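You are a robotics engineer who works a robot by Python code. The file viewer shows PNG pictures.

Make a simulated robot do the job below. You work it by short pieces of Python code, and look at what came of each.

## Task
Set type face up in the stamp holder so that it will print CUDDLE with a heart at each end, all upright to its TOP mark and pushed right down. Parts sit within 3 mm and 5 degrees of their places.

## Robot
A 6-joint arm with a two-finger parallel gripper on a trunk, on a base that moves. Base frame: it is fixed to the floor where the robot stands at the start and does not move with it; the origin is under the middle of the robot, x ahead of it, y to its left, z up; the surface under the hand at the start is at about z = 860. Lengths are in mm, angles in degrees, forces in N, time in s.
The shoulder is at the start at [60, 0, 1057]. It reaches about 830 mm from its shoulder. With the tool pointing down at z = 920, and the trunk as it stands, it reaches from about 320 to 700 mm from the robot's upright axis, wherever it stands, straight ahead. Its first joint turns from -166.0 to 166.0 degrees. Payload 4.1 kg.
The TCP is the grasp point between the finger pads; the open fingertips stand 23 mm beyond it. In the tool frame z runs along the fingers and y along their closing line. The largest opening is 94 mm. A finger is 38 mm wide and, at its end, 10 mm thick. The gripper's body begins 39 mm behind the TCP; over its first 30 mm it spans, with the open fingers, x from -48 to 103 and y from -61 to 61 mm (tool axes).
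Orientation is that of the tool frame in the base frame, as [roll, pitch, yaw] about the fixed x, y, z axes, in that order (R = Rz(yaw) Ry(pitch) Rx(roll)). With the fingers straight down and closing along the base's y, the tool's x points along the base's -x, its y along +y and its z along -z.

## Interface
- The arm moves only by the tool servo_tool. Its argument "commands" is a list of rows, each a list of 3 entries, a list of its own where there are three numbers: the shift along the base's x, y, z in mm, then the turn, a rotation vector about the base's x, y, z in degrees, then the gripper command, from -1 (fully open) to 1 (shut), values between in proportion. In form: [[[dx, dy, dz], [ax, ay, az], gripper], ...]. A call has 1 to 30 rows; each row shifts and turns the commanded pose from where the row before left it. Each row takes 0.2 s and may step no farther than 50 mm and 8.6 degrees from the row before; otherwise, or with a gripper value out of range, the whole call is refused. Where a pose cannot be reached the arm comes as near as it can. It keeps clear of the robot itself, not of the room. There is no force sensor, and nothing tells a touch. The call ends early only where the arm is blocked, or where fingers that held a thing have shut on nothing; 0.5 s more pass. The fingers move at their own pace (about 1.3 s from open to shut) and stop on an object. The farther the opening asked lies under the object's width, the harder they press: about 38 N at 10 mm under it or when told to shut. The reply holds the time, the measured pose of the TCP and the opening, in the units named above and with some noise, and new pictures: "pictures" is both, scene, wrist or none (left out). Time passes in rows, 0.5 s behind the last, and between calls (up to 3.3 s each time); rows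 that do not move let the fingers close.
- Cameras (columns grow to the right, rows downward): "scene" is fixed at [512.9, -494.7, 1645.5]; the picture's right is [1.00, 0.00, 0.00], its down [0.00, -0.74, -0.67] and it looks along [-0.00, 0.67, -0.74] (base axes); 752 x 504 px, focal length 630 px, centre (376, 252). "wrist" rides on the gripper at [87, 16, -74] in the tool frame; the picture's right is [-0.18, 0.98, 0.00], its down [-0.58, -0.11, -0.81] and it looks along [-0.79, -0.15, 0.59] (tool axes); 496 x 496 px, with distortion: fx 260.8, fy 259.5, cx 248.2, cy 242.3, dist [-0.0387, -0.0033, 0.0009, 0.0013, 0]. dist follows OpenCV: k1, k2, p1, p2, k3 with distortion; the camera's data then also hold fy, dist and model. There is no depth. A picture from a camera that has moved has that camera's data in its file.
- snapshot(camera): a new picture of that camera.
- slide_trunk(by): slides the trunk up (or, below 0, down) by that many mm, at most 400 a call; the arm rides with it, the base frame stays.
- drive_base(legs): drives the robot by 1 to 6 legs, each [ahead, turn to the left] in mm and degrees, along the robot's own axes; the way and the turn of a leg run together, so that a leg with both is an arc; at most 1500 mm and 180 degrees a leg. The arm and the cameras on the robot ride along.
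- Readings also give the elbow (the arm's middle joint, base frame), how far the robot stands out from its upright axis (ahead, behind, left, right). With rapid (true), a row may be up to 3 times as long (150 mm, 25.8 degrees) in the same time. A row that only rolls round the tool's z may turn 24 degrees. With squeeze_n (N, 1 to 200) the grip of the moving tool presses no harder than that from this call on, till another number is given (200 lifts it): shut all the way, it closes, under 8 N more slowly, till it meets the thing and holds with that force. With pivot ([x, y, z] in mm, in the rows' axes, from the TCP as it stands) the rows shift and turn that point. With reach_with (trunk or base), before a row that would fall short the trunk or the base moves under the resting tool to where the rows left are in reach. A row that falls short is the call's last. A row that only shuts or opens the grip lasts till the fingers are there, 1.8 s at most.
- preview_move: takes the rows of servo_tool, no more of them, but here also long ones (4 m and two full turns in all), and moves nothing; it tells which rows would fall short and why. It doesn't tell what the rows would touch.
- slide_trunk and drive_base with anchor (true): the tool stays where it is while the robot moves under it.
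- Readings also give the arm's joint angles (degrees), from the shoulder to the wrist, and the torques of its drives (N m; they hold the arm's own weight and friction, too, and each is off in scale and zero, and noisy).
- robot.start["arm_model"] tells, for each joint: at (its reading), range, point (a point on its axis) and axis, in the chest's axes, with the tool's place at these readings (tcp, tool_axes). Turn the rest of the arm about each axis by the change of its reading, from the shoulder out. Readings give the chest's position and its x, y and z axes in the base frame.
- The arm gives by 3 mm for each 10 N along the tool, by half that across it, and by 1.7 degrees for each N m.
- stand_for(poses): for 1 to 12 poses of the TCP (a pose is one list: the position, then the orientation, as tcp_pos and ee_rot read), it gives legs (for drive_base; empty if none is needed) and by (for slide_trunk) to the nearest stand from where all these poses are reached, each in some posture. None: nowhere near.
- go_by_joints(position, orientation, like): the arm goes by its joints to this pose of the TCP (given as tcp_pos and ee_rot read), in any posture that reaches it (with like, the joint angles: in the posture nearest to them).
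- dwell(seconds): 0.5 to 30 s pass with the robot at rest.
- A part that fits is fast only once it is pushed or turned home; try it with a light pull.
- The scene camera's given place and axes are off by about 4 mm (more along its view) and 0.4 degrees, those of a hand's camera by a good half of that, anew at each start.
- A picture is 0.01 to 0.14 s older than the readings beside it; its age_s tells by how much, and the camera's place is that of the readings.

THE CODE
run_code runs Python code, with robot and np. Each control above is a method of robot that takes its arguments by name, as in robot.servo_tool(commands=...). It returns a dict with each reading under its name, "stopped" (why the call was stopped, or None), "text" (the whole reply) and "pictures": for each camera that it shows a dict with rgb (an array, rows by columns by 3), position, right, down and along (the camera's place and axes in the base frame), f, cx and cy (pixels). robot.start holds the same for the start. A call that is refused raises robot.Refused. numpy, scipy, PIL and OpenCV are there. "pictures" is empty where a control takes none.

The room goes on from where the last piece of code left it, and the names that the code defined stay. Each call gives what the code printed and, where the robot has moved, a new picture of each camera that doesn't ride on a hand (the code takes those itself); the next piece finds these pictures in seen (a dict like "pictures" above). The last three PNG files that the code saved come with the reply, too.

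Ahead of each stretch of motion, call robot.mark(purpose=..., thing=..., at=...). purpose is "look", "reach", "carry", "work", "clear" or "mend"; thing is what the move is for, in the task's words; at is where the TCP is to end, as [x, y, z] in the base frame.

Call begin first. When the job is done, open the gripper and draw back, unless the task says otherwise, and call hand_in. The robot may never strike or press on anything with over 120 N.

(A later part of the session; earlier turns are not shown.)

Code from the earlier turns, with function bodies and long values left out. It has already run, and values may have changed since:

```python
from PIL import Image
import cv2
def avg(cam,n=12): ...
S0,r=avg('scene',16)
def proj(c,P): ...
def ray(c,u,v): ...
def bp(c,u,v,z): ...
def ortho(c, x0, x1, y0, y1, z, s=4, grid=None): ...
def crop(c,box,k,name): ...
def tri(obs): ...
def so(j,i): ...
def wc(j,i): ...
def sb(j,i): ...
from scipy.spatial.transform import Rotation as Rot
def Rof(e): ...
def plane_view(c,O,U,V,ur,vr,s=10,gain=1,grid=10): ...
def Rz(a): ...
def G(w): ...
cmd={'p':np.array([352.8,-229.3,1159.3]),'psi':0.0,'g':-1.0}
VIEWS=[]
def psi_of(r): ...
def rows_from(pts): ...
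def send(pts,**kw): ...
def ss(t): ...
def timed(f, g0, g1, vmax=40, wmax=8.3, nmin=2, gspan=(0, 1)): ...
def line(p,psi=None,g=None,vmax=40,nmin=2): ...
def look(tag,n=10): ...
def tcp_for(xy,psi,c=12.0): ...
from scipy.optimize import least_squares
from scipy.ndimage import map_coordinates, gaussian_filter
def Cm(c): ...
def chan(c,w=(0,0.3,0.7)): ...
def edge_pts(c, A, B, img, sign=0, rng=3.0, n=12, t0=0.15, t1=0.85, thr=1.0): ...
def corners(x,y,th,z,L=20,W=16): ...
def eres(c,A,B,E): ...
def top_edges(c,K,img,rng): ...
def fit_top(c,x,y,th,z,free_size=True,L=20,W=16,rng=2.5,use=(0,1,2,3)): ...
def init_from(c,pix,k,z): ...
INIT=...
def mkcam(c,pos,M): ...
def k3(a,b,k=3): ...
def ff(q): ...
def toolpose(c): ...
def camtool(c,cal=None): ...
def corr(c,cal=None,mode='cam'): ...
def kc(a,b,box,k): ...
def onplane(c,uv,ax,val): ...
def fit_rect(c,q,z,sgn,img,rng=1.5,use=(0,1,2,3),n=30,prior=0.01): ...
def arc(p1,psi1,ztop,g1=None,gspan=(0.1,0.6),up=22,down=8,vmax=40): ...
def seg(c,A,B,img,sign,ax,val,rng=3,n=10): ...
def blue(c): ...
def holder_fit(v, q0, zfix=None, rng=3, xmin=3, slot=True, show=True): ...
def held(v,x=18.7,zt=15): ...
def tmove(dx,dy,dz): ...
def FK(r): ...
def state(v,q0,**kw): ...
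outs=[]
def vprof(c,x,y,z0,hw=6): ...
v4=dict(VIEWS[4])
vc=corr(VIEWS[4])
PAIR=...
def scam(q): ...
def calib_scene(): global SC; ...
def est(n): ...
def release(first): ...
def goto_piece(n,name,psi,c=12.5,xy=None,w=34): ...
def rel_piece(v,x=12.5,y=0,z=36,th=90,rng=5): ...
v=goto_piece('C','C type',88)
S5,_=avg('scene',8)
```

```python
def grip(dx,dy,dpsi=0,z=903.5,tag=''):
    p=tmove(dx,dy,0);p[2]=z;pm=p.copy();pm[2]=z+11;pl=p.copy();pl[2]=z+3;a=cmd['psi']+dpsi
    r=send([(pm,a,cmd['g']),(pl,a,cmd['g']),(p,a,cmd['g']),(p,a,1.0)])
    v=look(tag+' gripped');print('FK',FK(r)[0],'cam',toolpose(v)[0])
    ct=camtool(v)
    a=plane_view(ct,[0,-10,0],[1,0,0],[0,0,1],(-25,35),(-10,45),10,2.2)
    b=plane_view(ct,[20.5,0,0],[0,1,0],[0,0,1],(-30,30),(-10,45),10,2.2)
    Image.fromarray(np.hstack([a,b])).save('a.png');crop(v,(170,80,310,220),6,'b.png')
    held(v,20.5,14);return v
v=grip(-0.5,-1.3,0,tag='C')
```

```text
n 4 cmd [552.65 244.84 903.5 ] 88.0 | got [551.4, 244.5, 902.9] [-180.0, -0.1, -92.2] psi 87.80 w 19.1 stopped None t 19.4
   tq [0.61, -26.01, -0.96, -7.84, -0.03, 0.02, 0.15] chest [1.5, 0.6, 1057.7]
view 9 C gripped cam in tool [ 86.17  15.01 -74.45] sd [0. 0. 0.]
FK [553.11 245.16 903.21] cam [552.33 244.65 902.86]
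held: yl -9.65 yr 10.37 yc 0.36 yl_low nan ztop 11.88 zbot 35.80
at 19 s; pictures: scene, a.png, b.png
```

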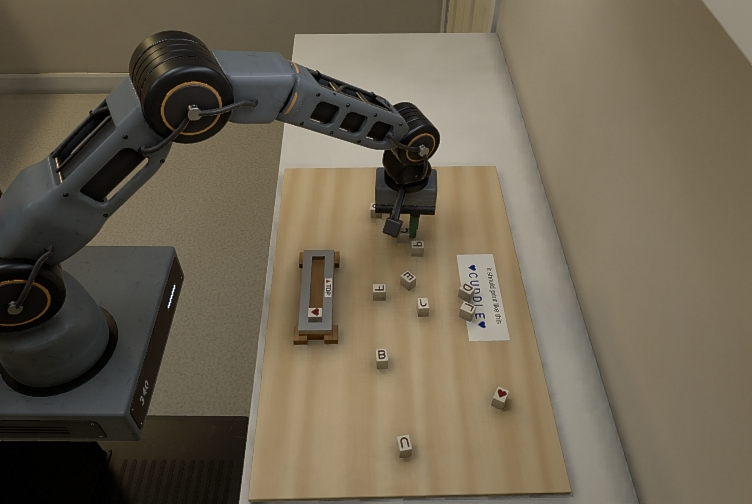

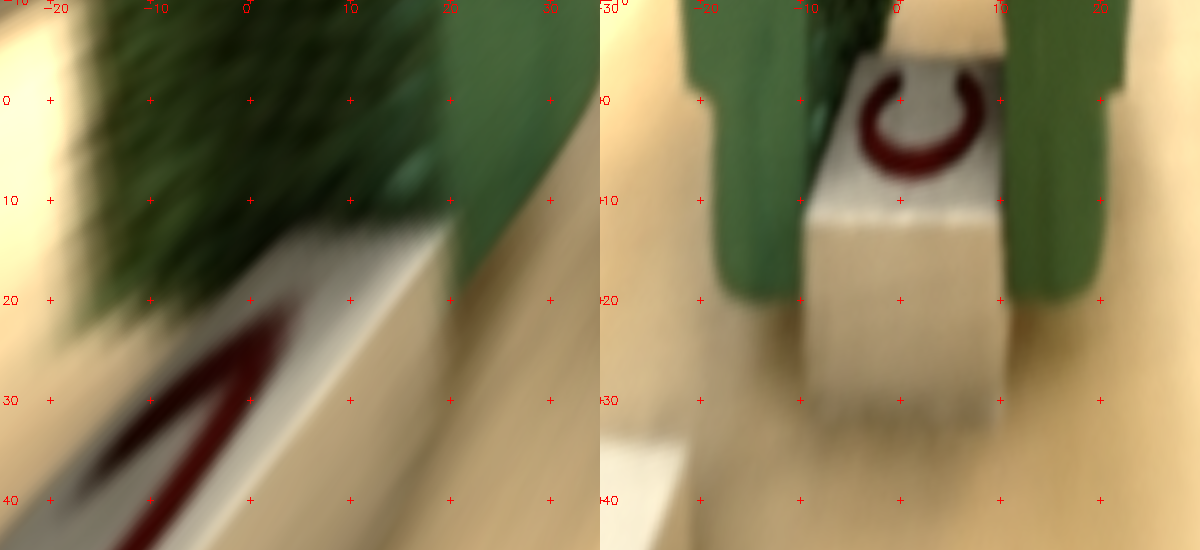

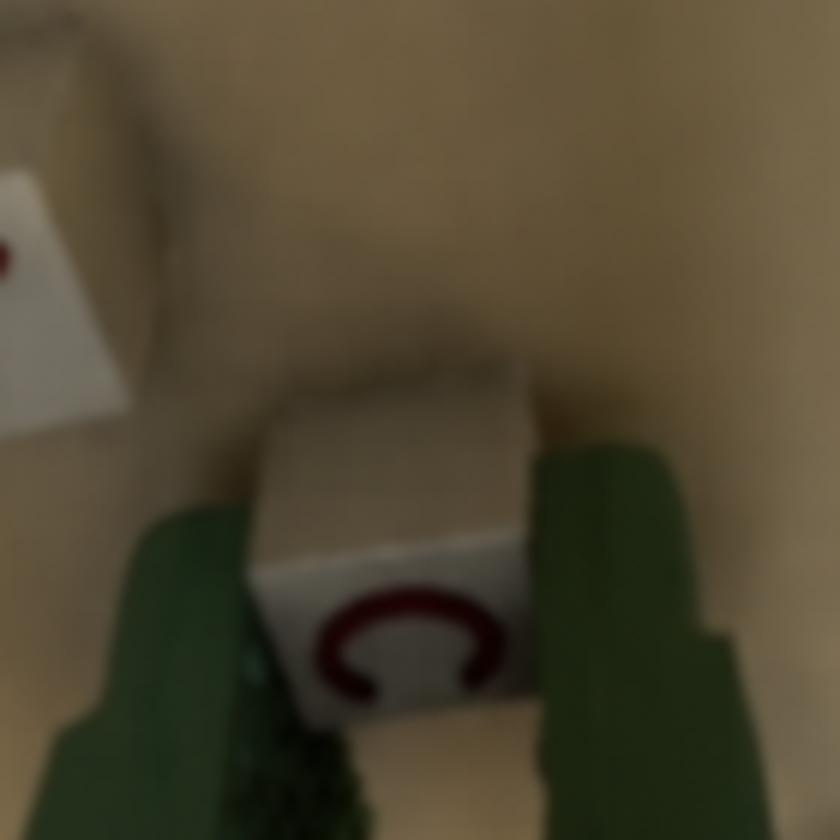

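```python
def slot_tcp(k,face=20.3,gap=2.0):
    y=44.2+16*k+gap+face; return np.array([417.1-0.03*(y-64),y])
def carry(k,name,face=20.3,gap=2.0,zh=931,dx=0):
    t=slot_tcp(k,face,gap);t[0]+=dx
    pts=arc([t[0],t[1],953],91.7,966)
    pts+=[(np.r_[t,z],91.7,1.0) for z in(943,zh+4,zh)]
    if len(pts)>30: print('too long',len(pts));return None
    pv=robot.preview_move(commands=rows_from(pts))['text'];print(pv);assert 'every row' in pv
    robot.mark(purpose='carry',thing=name,at=[float(t[0]),float(t[1]-gap),919])
    r=send(pts);v=look(name+' over slot');return v
def slotview(v,k,face=20.3,zt=12,z=39,gap=2.0):
    r=v['r'];print('FK',FK(r)[0],'FK-cmd',FK(r)[0]-v['cmd']['p'],'cam',toolpose(v)[0],r['joint angles'])
    held(v,face,zt);q=holder_fit(v,[face+gap+16*k+14,0,0,z],slot=False,rng=6)
    crop(v,(140,20,330,220),5,'b.png')
    S,_=avg('scene',8);S['rgb']=S['rgb']*1.6;crop(S,(280,240,355,350),9,'c.png');return q
v=carry(1,'C type, to the second place from the right',gap=1.5,dx=-0.4);q=slotview(v,1)
```

```text
every row is in reach
n 12 cmd [416.16  82.   931.  ] 91.7 | got [416.2, 81.7, 930.9] [-180.0, 0.0, -88.3] psi 91.70 w 19.1 stopped None t 22.4
   tq [1.2, -15.47, -0.8, -6.01, 0.06, -0.02, 0.12] chest [1.5, 0.5, 1057.7]
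view 10 C type, to the second place from the right over slot cam in tool [ 87.33  17.1  -74.6 ] sd [0. 0. 0.]
FK [417.42  81.79 932.11] FK-cmd [ 1.26 -0.21  1.11] cam [415.6   81.25 931.76] [-12.8, 16.5, 0.0, 124.2, 0.2, 39.2, -78.9]
held: yl -9.82 yr 10.18 yc 0.18 yl_low -9.36 ztop 11.84 zbot 32.04
holder: outer end x 52.06  slot end 38.06  yc -1.45 yaw -0.04 z 38.93 res [-0.01, -0.08, -0.01] sd 0.20
at 22 s; pictures: scene, b.png, c.png
```

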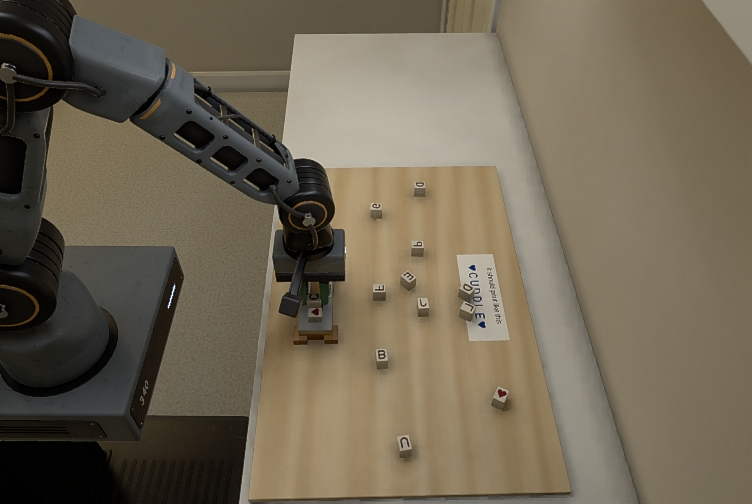

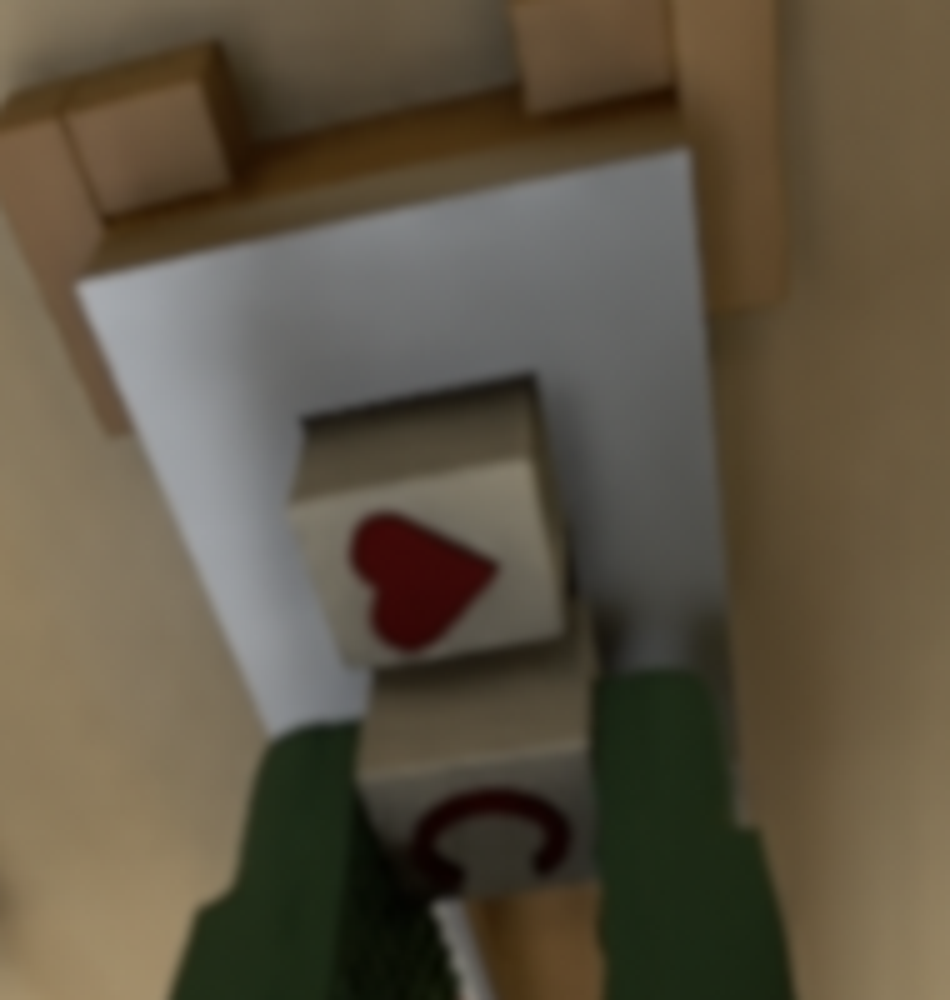

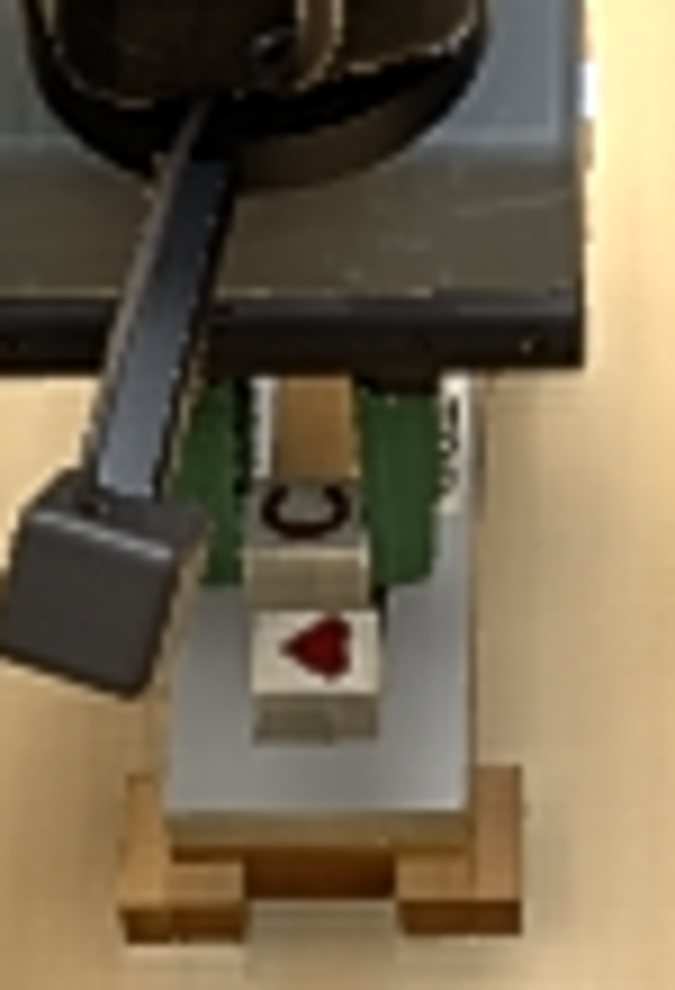

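```python
def insert(name,dy,dx,dz,press=2.0):
    a=cmd['psi']
    pts=[(tmove(0,dy,1),a,1),(tmove(0,dy,5),a,1),(tmove(min(dx*0.5,1),dy,dz-2.5),a,1)]
    n=max(1,int(np.ceil(dx/4)))
    pts+=[(tmove(dx*(i+1)/n,dy,dz-1.2),a,1) for i in range(n)]
    pts+=[(tmove(dx,dy,dz+press),a,1)]
    robot.mark(purpose='work',thing=name,at=[float(t) for t in tmove(dx,dy,dz)])
    send(pts);return look(name)
v=insert('push the C right down beside the heart',-1.7,2.2,12.1)
q=slotview(v,1,z=27,gap=0)
```

```text
n 5 cmd [417.92  79.85 916.9 ] 91.7 | got [418.1, 78.6, 918.9] [179.9, 0.0, -88.3] psi 91.70 w 19.1 stopped None t 23.7
   tq [2.32, -14.24, -0.7, -6.22, -0.3, -0.61, 0.09] chest [1.0, 0.8, 1057.8]
view 11 push the C right down beside the heart cam in tool [ 86.76  16.21 -74.17] sd [0. 0. 0.]
FK [419.75  79.43 919.62] FK-cmd [ 1.83 -0.42  2.72] cam [418.2   78.55 919.07] [-12.3, 18.6, 0.0, 124.0, 0.2, 37.4, -79.4]
held: yl -10.67 yr 9.61 yc -0.53 yl_low -10.28 ztop 13.37 zbot 33.19
holder: outer end x 49.02  slot end 35.02  yc -0.01 yaw -0.21 z 26.36 res [-0.0, 0.0, 0.0] sd 0.07
at 24 s; pictures: scene, b.png, c.png
```

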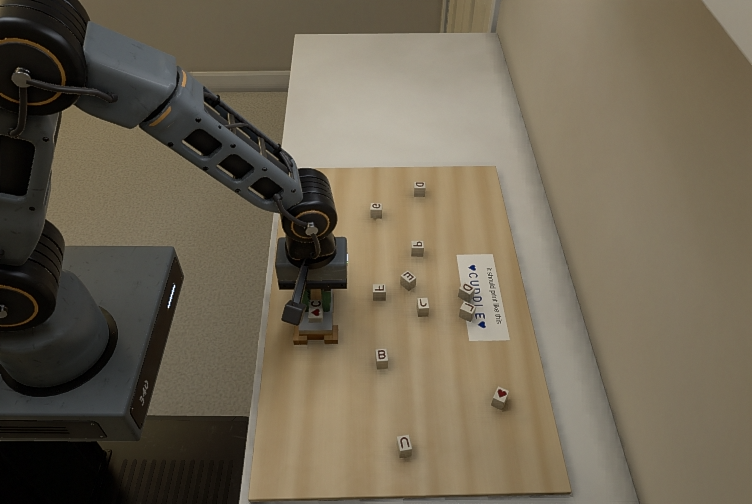

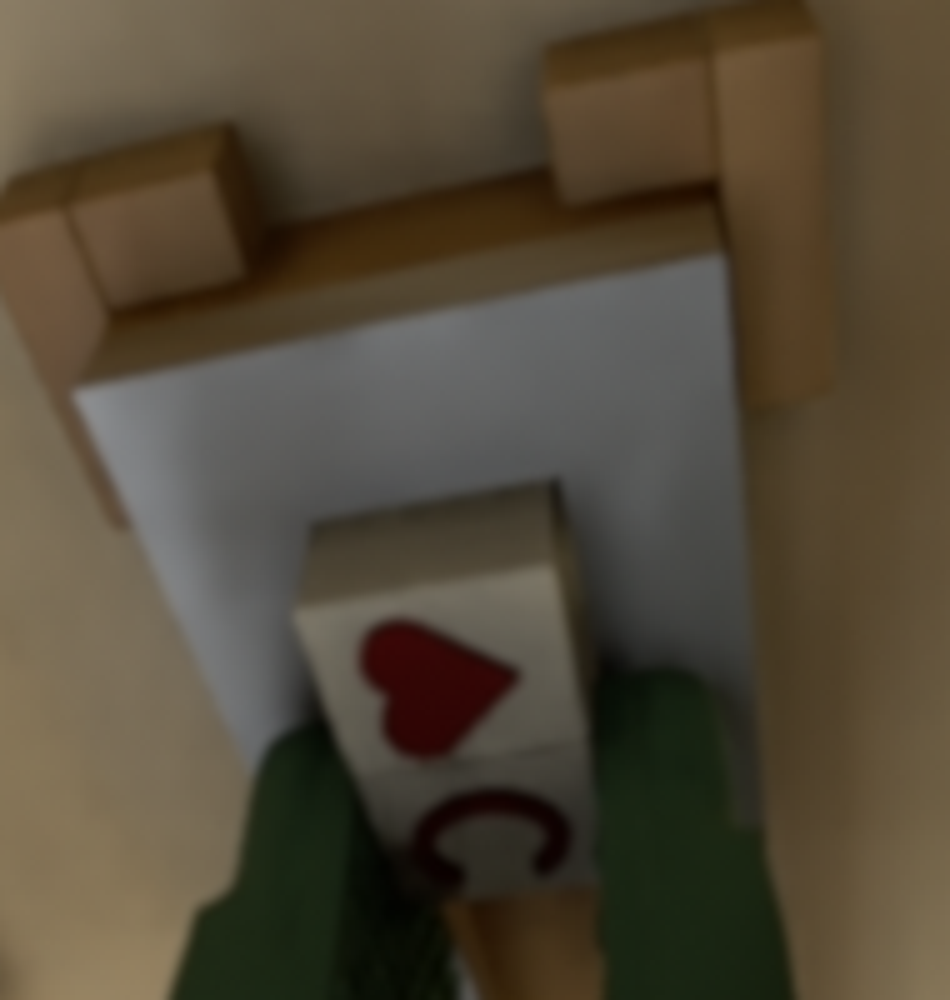

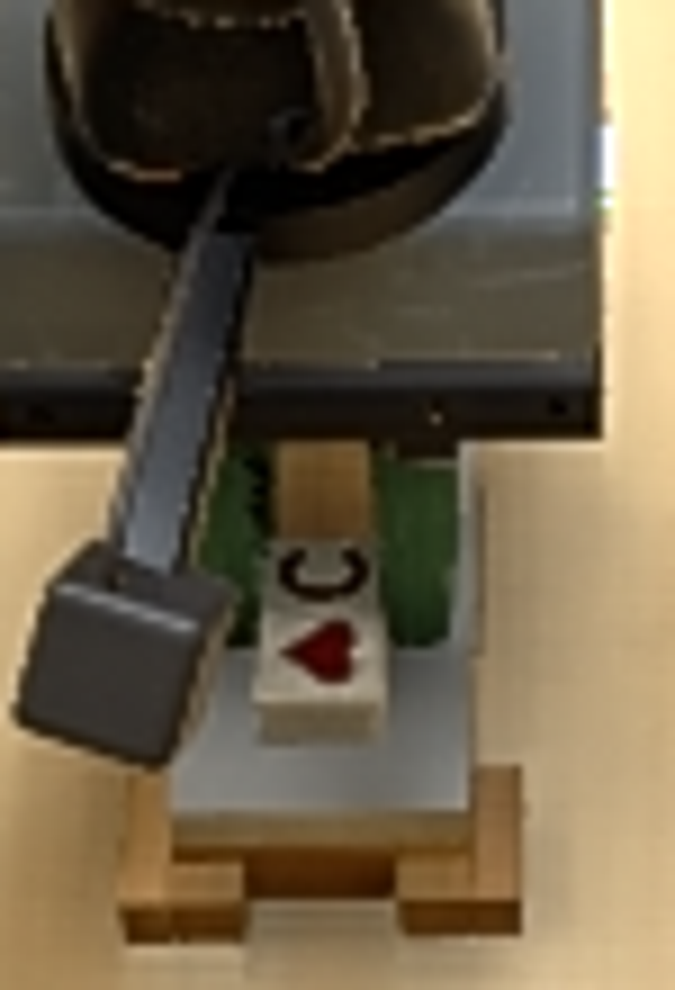

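```python
release(tmove(-0.5,0.3,-1.8))
v=goto_piece('U','U type',10.5,c=13,xy=(543.5,-139.1));q=rel_piece(v,x=13)
```

```text
n 2 cmd [417.61  80.34 918.7 ] 91.7 | got [419.5, 79.6, 918.7] [179.9, 0.2, -88.4] psi 91.60 w 33.8 stopped None t 24.6
   tq [0.29, -17.0, -0.8, -5.56, 0.04, -0.08, 0.11] chest [1.5, 0.6, 1057.7]
every row is in reach
n 13 cmd [ 556.28 -136.73  926.  ] 10.5 | got [558.0, -138.7, 923.7] [180.0, 0.3, -169.5] psi 10.50 w 33.8 stopped None t 27.7
   tq [0.39, -24.41, -0.85, -7.34, -0.06, -0.08, 0.06] chest [1.5, 0.5, 1057.8]
view 12 U hover cam in tool [ 86.7   17.97 -74.35] sd [0. 0. 0.]
in tool (z=36.0): x 12.88 y 0.91 th 89.25 L 20.74 W 16.79 sd 0.48 [12, 12, 12, 12] FK-cmd [ 2.96 -0.96 -0.79] cam-cmd [ 1.03 -0.3  -2.42]
at 28 s; pictures: scene, a.png
```

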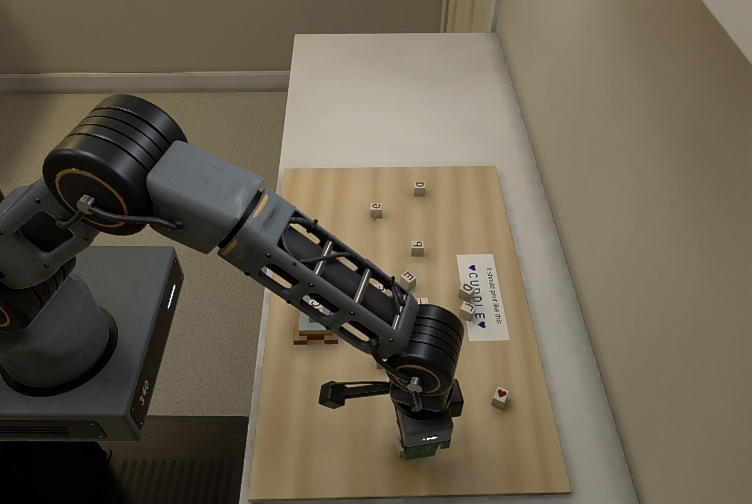

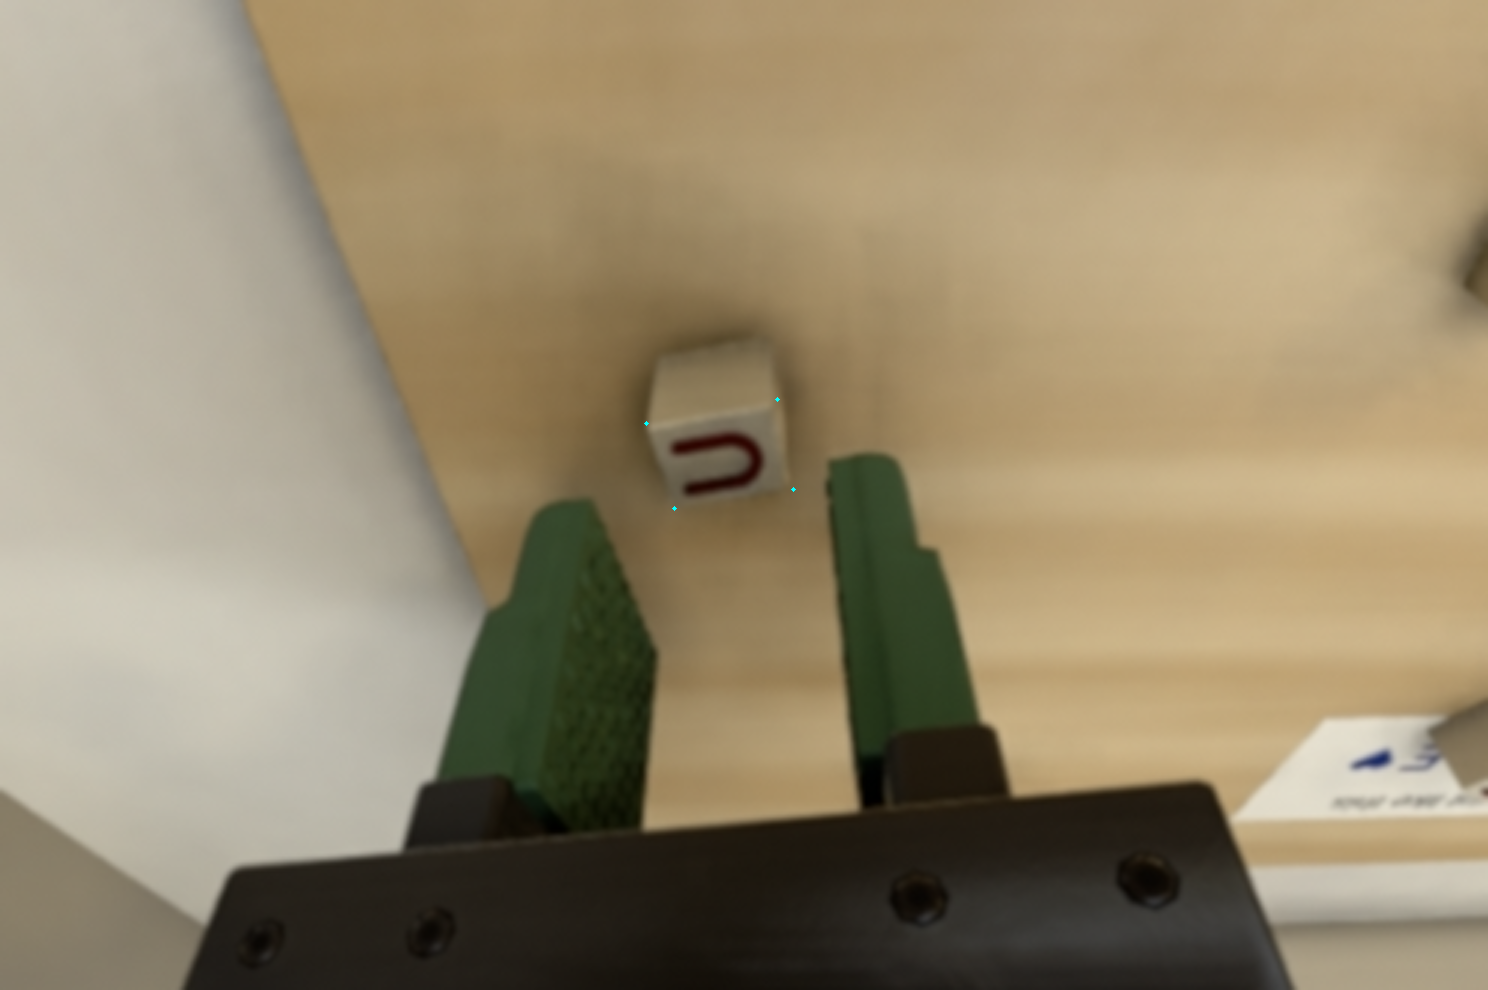

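```python
v=grip(0.5,0.7,0.3,z=904.5,tag='U')
```

```text
n 4 cmd [ 555.66 -136.13  904.5 ] 10.8 | got [557.2, -136.7, 903.0] [179.8, 0.2, -169.1] psi 10.90 w 18.9 stopped None t 29.8
   tq [0.65, -24.8, -0.89, -7.12, 0.0, -0.02, 0.14] chest [1.5, 0.5, 1057.7]
view 13 U gripped cam in tool [ 86.33  17.55 -75.24] sd [0. 0. 0.]
FK [ 558.55 -135.91  904.91] cam [ 557.25 -135.53  904.15]
held: yl -10.14 yr 10.28 yc 0.07 yl_low -9.96 ztop 14.03 zbot 35.84
at 30 s; pictures: scene, a.png, b.png
```

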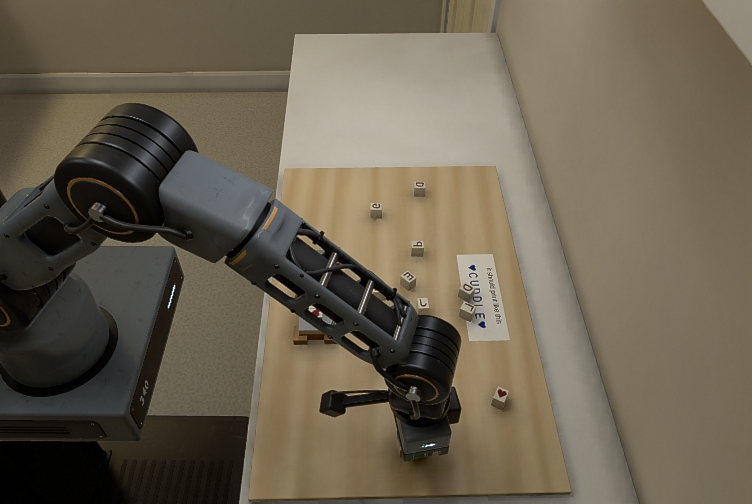

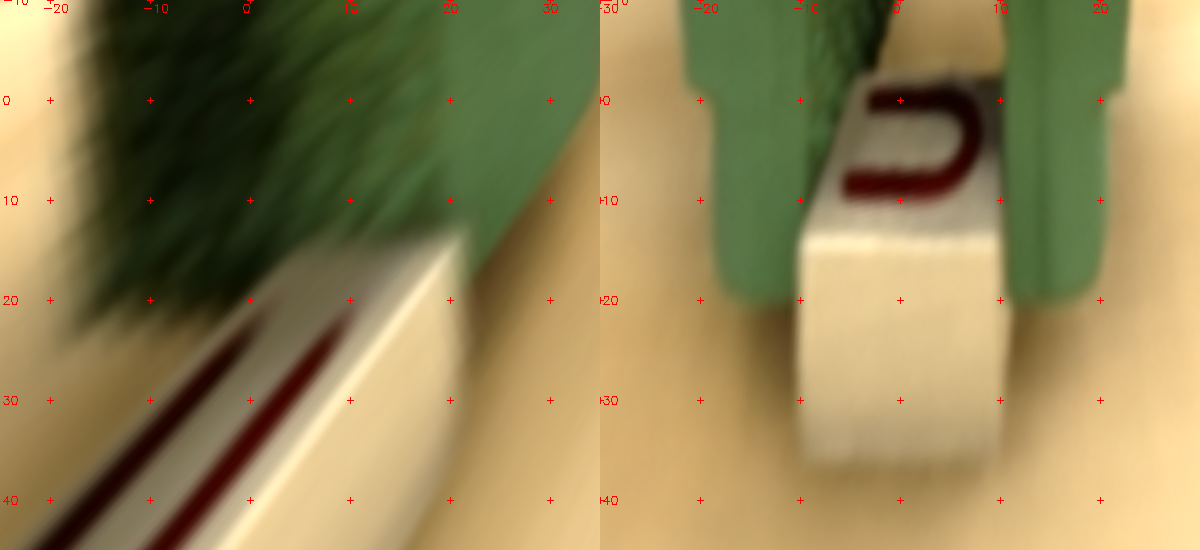

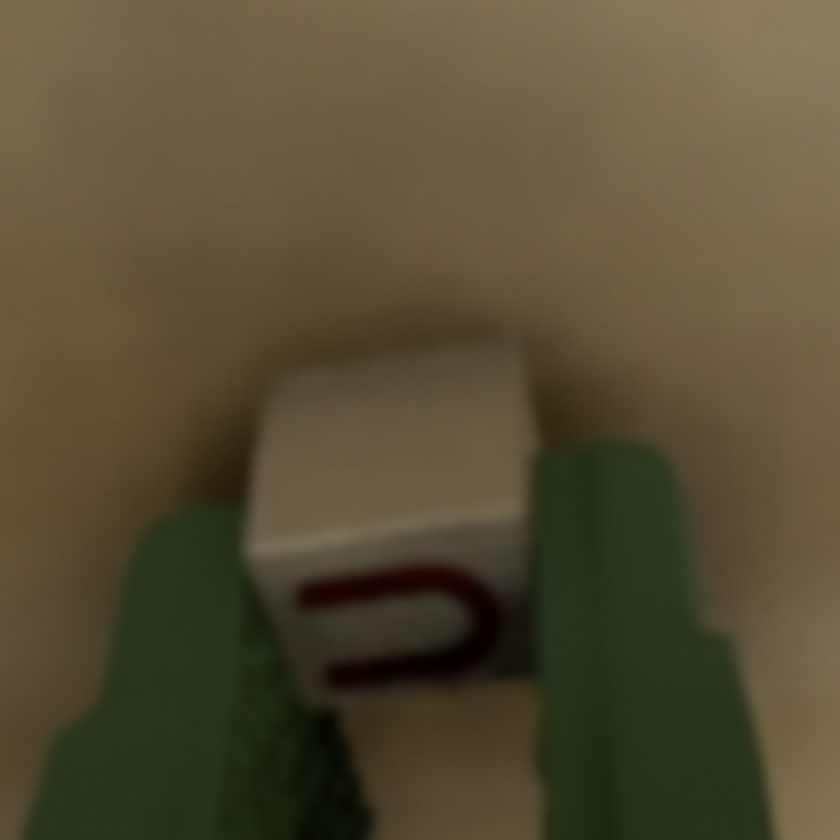

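```python
v=carry(2,'U type, to the third place from the right',face=21.3,gap=2.3,dx=0.0,zh=932.5);q=slotview(v,2,face=21.3,zt=13,z=40)
```

```text
every row is in reach
n 16 cmd [416.03  99.8  932.5 ] 91.7 | got [417.9, 100.1, 932.1] [-179.9, -0.3, -88.5] psi 91.50 w 18.9 stopped None t 33.4
   tq [0.19, -16.05, -0.77, -6.19, -0.02, 0.06, 0.16] chest [1.5, 0.6, 1057.7]
view 14 U type, to the third place from the right over slot cam in tool [ 87.89  16.46 -75.57] sd [0. 0. 0.]
FK [419.61  99.78 933.97] FK-cmd [ 3.59 -0.02  1.47] cam [417.53  98.88 933.59] [-15.6, 17.2, 0.0, 122.7, -0.4, 40.1, -75.7]
held: yl -9.86 yr 10.44 yc 0.29 yl_low -9.64 ztop 13.12 zbot 35.45
holder: outer end x 69.01  slot end 55.01  yc 0.53 yaw -0.05 z 41.03 res [-0.0, -0.01, 0.02] sd 0.11
at 33 s; pictures: scene, b.png, c.png
```

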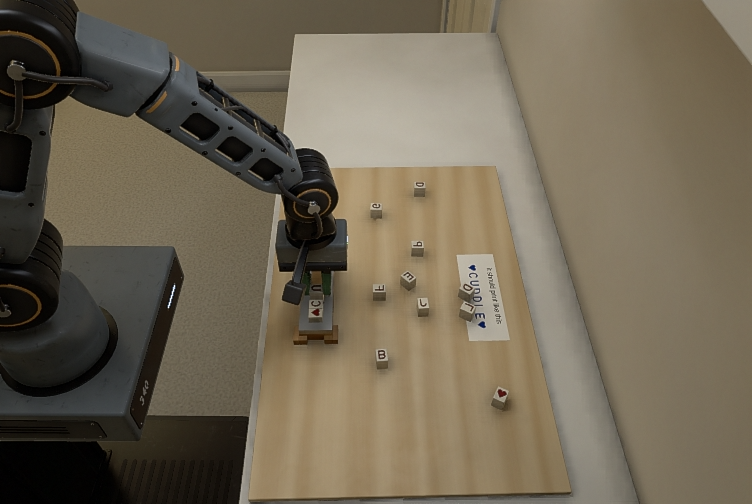

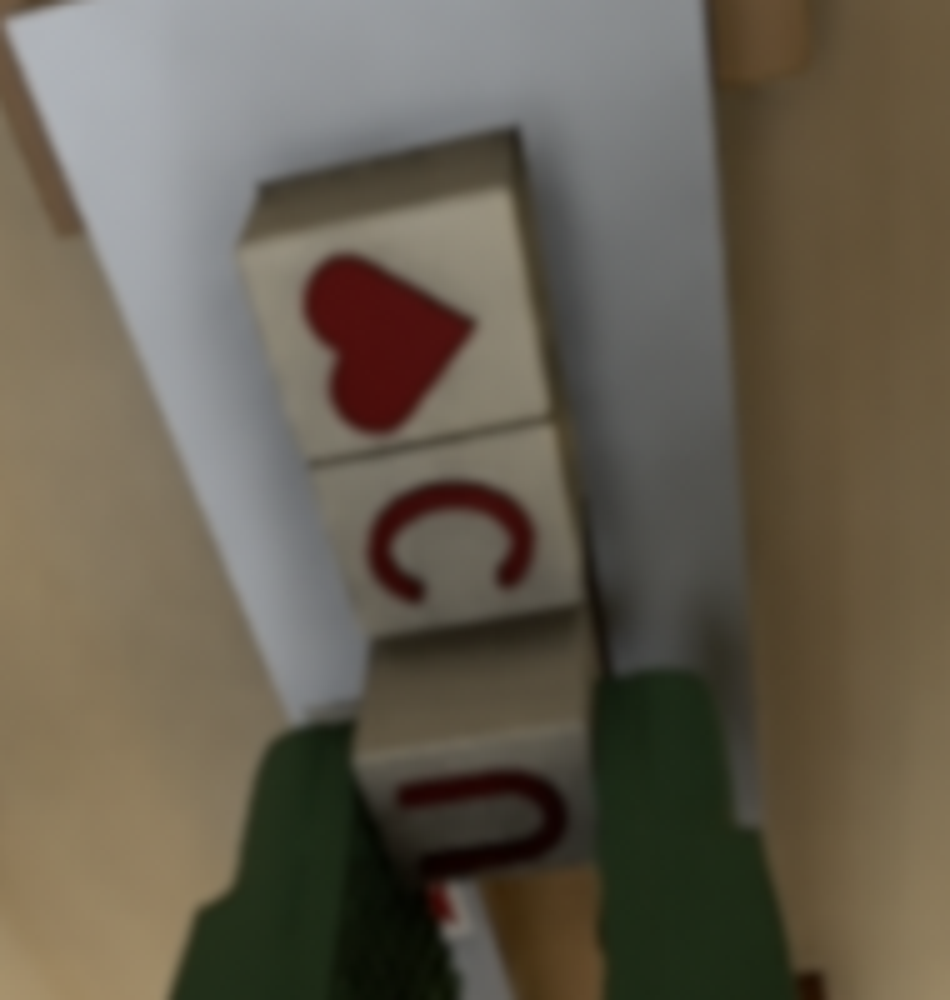

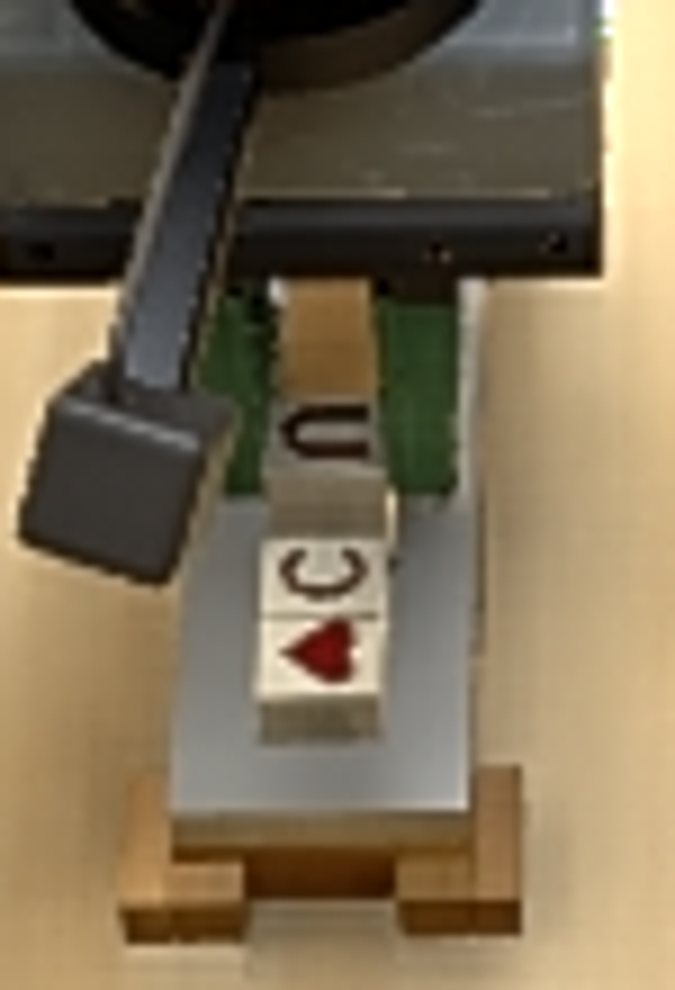

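```python
ct=camtool(v);print('set heart top',fit_top(ct,47,0.5,90,26.4)[:2]);print('set C top',fit_top(ct,31,0.5,90,26.4)[:2])
v=insert('push the U right down beside the C',0.1,1.3,13.4,press=2.2)
q=slotview(v,2,face=21.3,zt=13,z=27.6,gap=0)
```

```text
set heart top (array([42.11,  0.86, 89.7 , 19.15, 16.  ]), np.float64(0.27942692973061556))
set C top (array([31.58,  0.55, 89.65, 20.  , 15.36]), np.float64(0.17028046942455172))
n 5 cmd [415.96  98.5  916.9 ] 91.7 | got [417.4, 98.9, 926.7] [-179.3, -0.5, -88.5] psi 91.50 w 19.2 stopped None t 34.7
   tq [1.44, -3.52, -0.75, -0.64, -0.33, -0.54, 0.17] chest [-3.0, 0.1, 1056.1]
view 15 push the U right down beside the C cam in tool [ 85.94  15.83 -74.15] sd [0. 0. 0.]
FK [415.94  99.29 925.29] FK-cmd [-0.03  0.8   8.39] cam [417.76  99.48 926.6 ] [-15.8, 18.1, 0.0, 123.0, -1.2, 38.5, -74.8]
held: yl -9.71 yr 10.35 yc 0.32 yl_low -9.94 ztop 12.52 zbot 33.70
holder: outer end x 67.30  slot end 53.30  yc 28.69 yaw -0.42 z 504.07 res [None, 0.0, None] sd 0.00
at 35 s; pictures: scene, b.png, c.png
```

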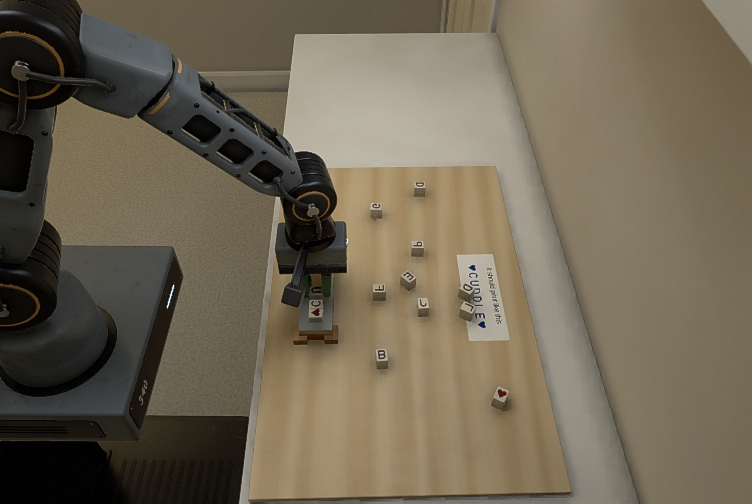

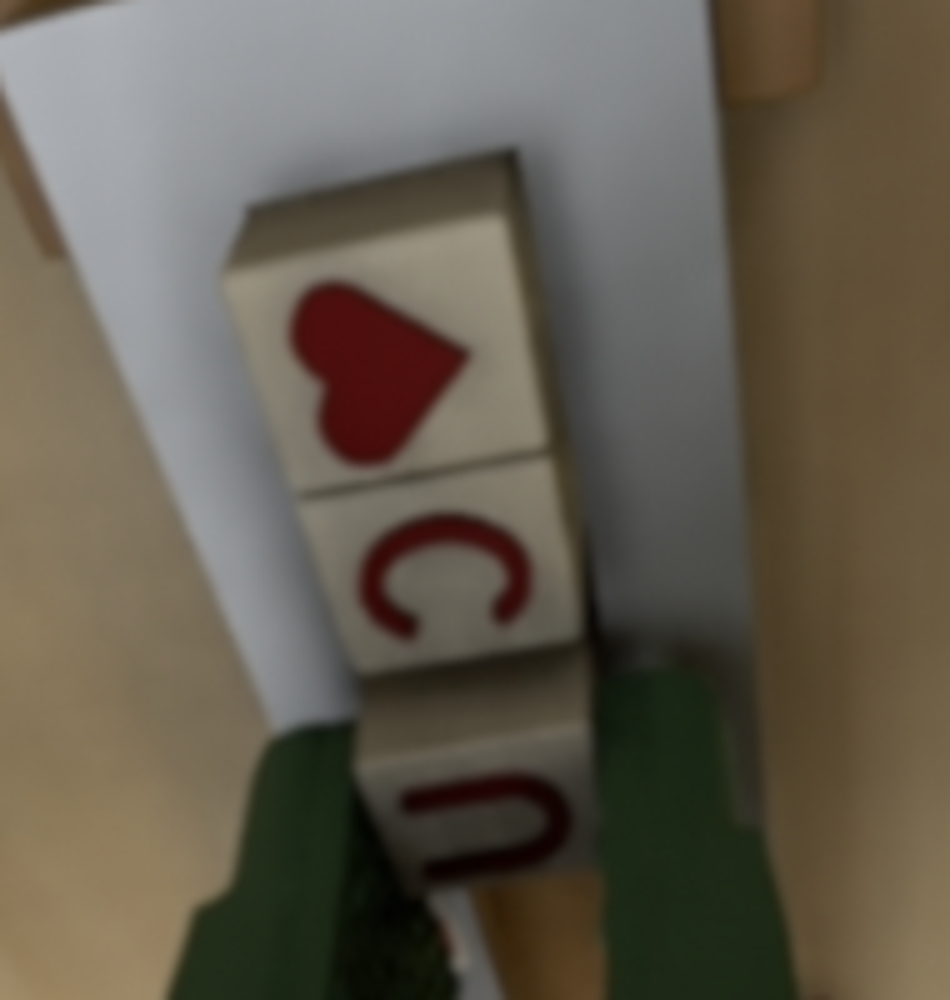

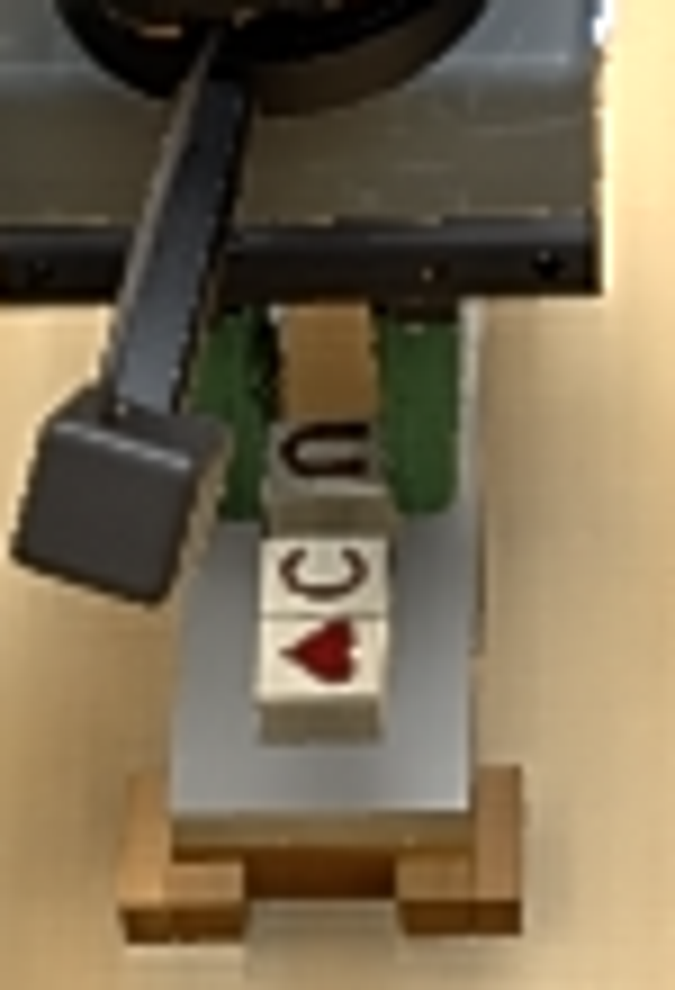

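```python
q=holder_fit(v,[69,0,0,34.5],slot=False,rng=6)
outs=[]
for vv in (VIEWS[14],VIEWS[15]):
    outs.append(plane_view(camtool(vv),[21.3,0,0],[0,1,0],[0,0,-1],(-20,20),(-45,10),16,2.2,5))
Image.fromarray(np.hstack(outs)).save('a.png')
outs=[]
for vv,x in ((VIEWS[4],18.7),(VIEWS[5],18.7)):
    outs.append(plane_view(camtool(vv),[x,0,0],[0,1,0],[0,0,-1],(-20,20),(-45,10),16,2.5,5))
Image.fromarray(np.hstack(outs)).save('b.png')
print(v['r']['text'])
```

```text
Traceback (most recent call last):
  File "code29", line 2, in <module>
    q=holder_fit(v,[69,0,0,34.5],slot=False,rng=6)
  File "code15", line 21, in holder_fit
    s=least_squares(f,q,loss='soft_l1',f_scale=0.15);q=s.x
ValueError: could not broadcast input array from shape (31,) into shape (43,)
at 35 s; pictures: none, as the robot has not moved
```

```python
def holder2(v,z,xs=(5,50),yc=0):
    # rectify to the rim plane and find the two outer edges by greyness
    ct=camtool(v);ys=np.arange(-32,32,0.1);X=np.arange(xs[0],xs[1],1.5)
    P=np.array([[[x,y,z] for y in ys] for x in X]);uv=proj(ct,P)
    b=map_coordinates(blue(v),[uv[...,1],uv[...,0]],order=3,prefilter=False);g=gaussian_filter(b,(0.7,3),order=(0,1))
    L=(ys<-19+yc);R=(ys>19+yc)
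    yl=ys[L][g[:,L].argmax(1)];yr=ys[R][g[:,R].argmin(1)]
    from scipy.stats import theilslopes
    a=theilslopes(yl,X,method='joint');b=theilslopes(yr,X,method='joint')
    wm=np.median(yr-yl);k=48.9/wm;cp=ct['position']
    zz=cp[2]+(z-cp[2])*k;yc=cp[1]+((a[1]+b[1]+12*(a[0]+b[0]))/2-cp[1])*k
    print('holder2: width %.2f -> z %.2f yc %.2f yaw %.2f (L %.2f R %.2f)'%(wm,zz,yc,np.degrees((a[0]+b[0])/2),np.degrees(a[0]),np.degrees(b[0])));return yc,zz
holder2(VIEWS[14],41);holder2(v,34.5)
outs=[]
for vv in (VIEWS[14],VIEWS[15]):
    outs.append(plane_view(camtool(vv),[21.3,0,0],[0,1,0],[0,0,-1],(-20,20),(-45,10),16,2.2,5))
Image.fromarray(np.hstack(outs)).save('a.png')
outs=[]
for vv,x in ((VIEWS[4],18.7),(VIEWS[5],18.7)):
    outs.append(plane_view(camtool(vv),[x,0,0],[0,1,0],[0,0,-1],(-20,20),(-45,10),16,2.5,5))
Image.fromarray(np.hstack(outs)).save('b.png')
Image.fromarray(np.hstack([plane_view(camtool(vv),[0,0,z],[0,1,0],[-1,0,0],(-32,32),(-78,20),10,1.8) for vv,z in((VIEWS[14],41),(v,34.5))])).save('c.png')
print(v['r']['text'])
```

```text
holder2: width 48.90 -> z 41.00 yc 0.55 yaw 0.00 (L 0.00 R 0.00)
holder2: width 48.40 -> z 35.62 yc 0.60 yaw -0.17 (L 0.00 R -0.35)
clock: 34.7
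tcp_pos: [417.4, 98.9, 926.7]
ee_rot: [-179.3, -0.5, -88.5]
gripper_width: 19.2
joint angles: [-15.8, 18.1, 0.0, 123.0, -1.2, 38.5, -74.8]
joint torques: [1.44, -3.52, -0.75, -0.64, -0.33, -0.54, 0.17]
elbow: [186.1, 33.8, 1342.2]
joints allow a turn about the tool's z of: [250.0, -90.0]
trunk travel left (down, up): [-487.0, 103.0]
robot x, y, heading: [-2.5, -0.1, -0.1]
stands out: [469.0, 255.0, 281.0, 268.0]
chest position: [-3.0, 0.1, 1056.1]
chest axes: [[1.0, 0.0003, 0.0018], [-0.0003, 1.0, 0.0], [-0.0018, 0.0, 1.0]]
at 35 s; pictures: a.png, b.png, c.png
```

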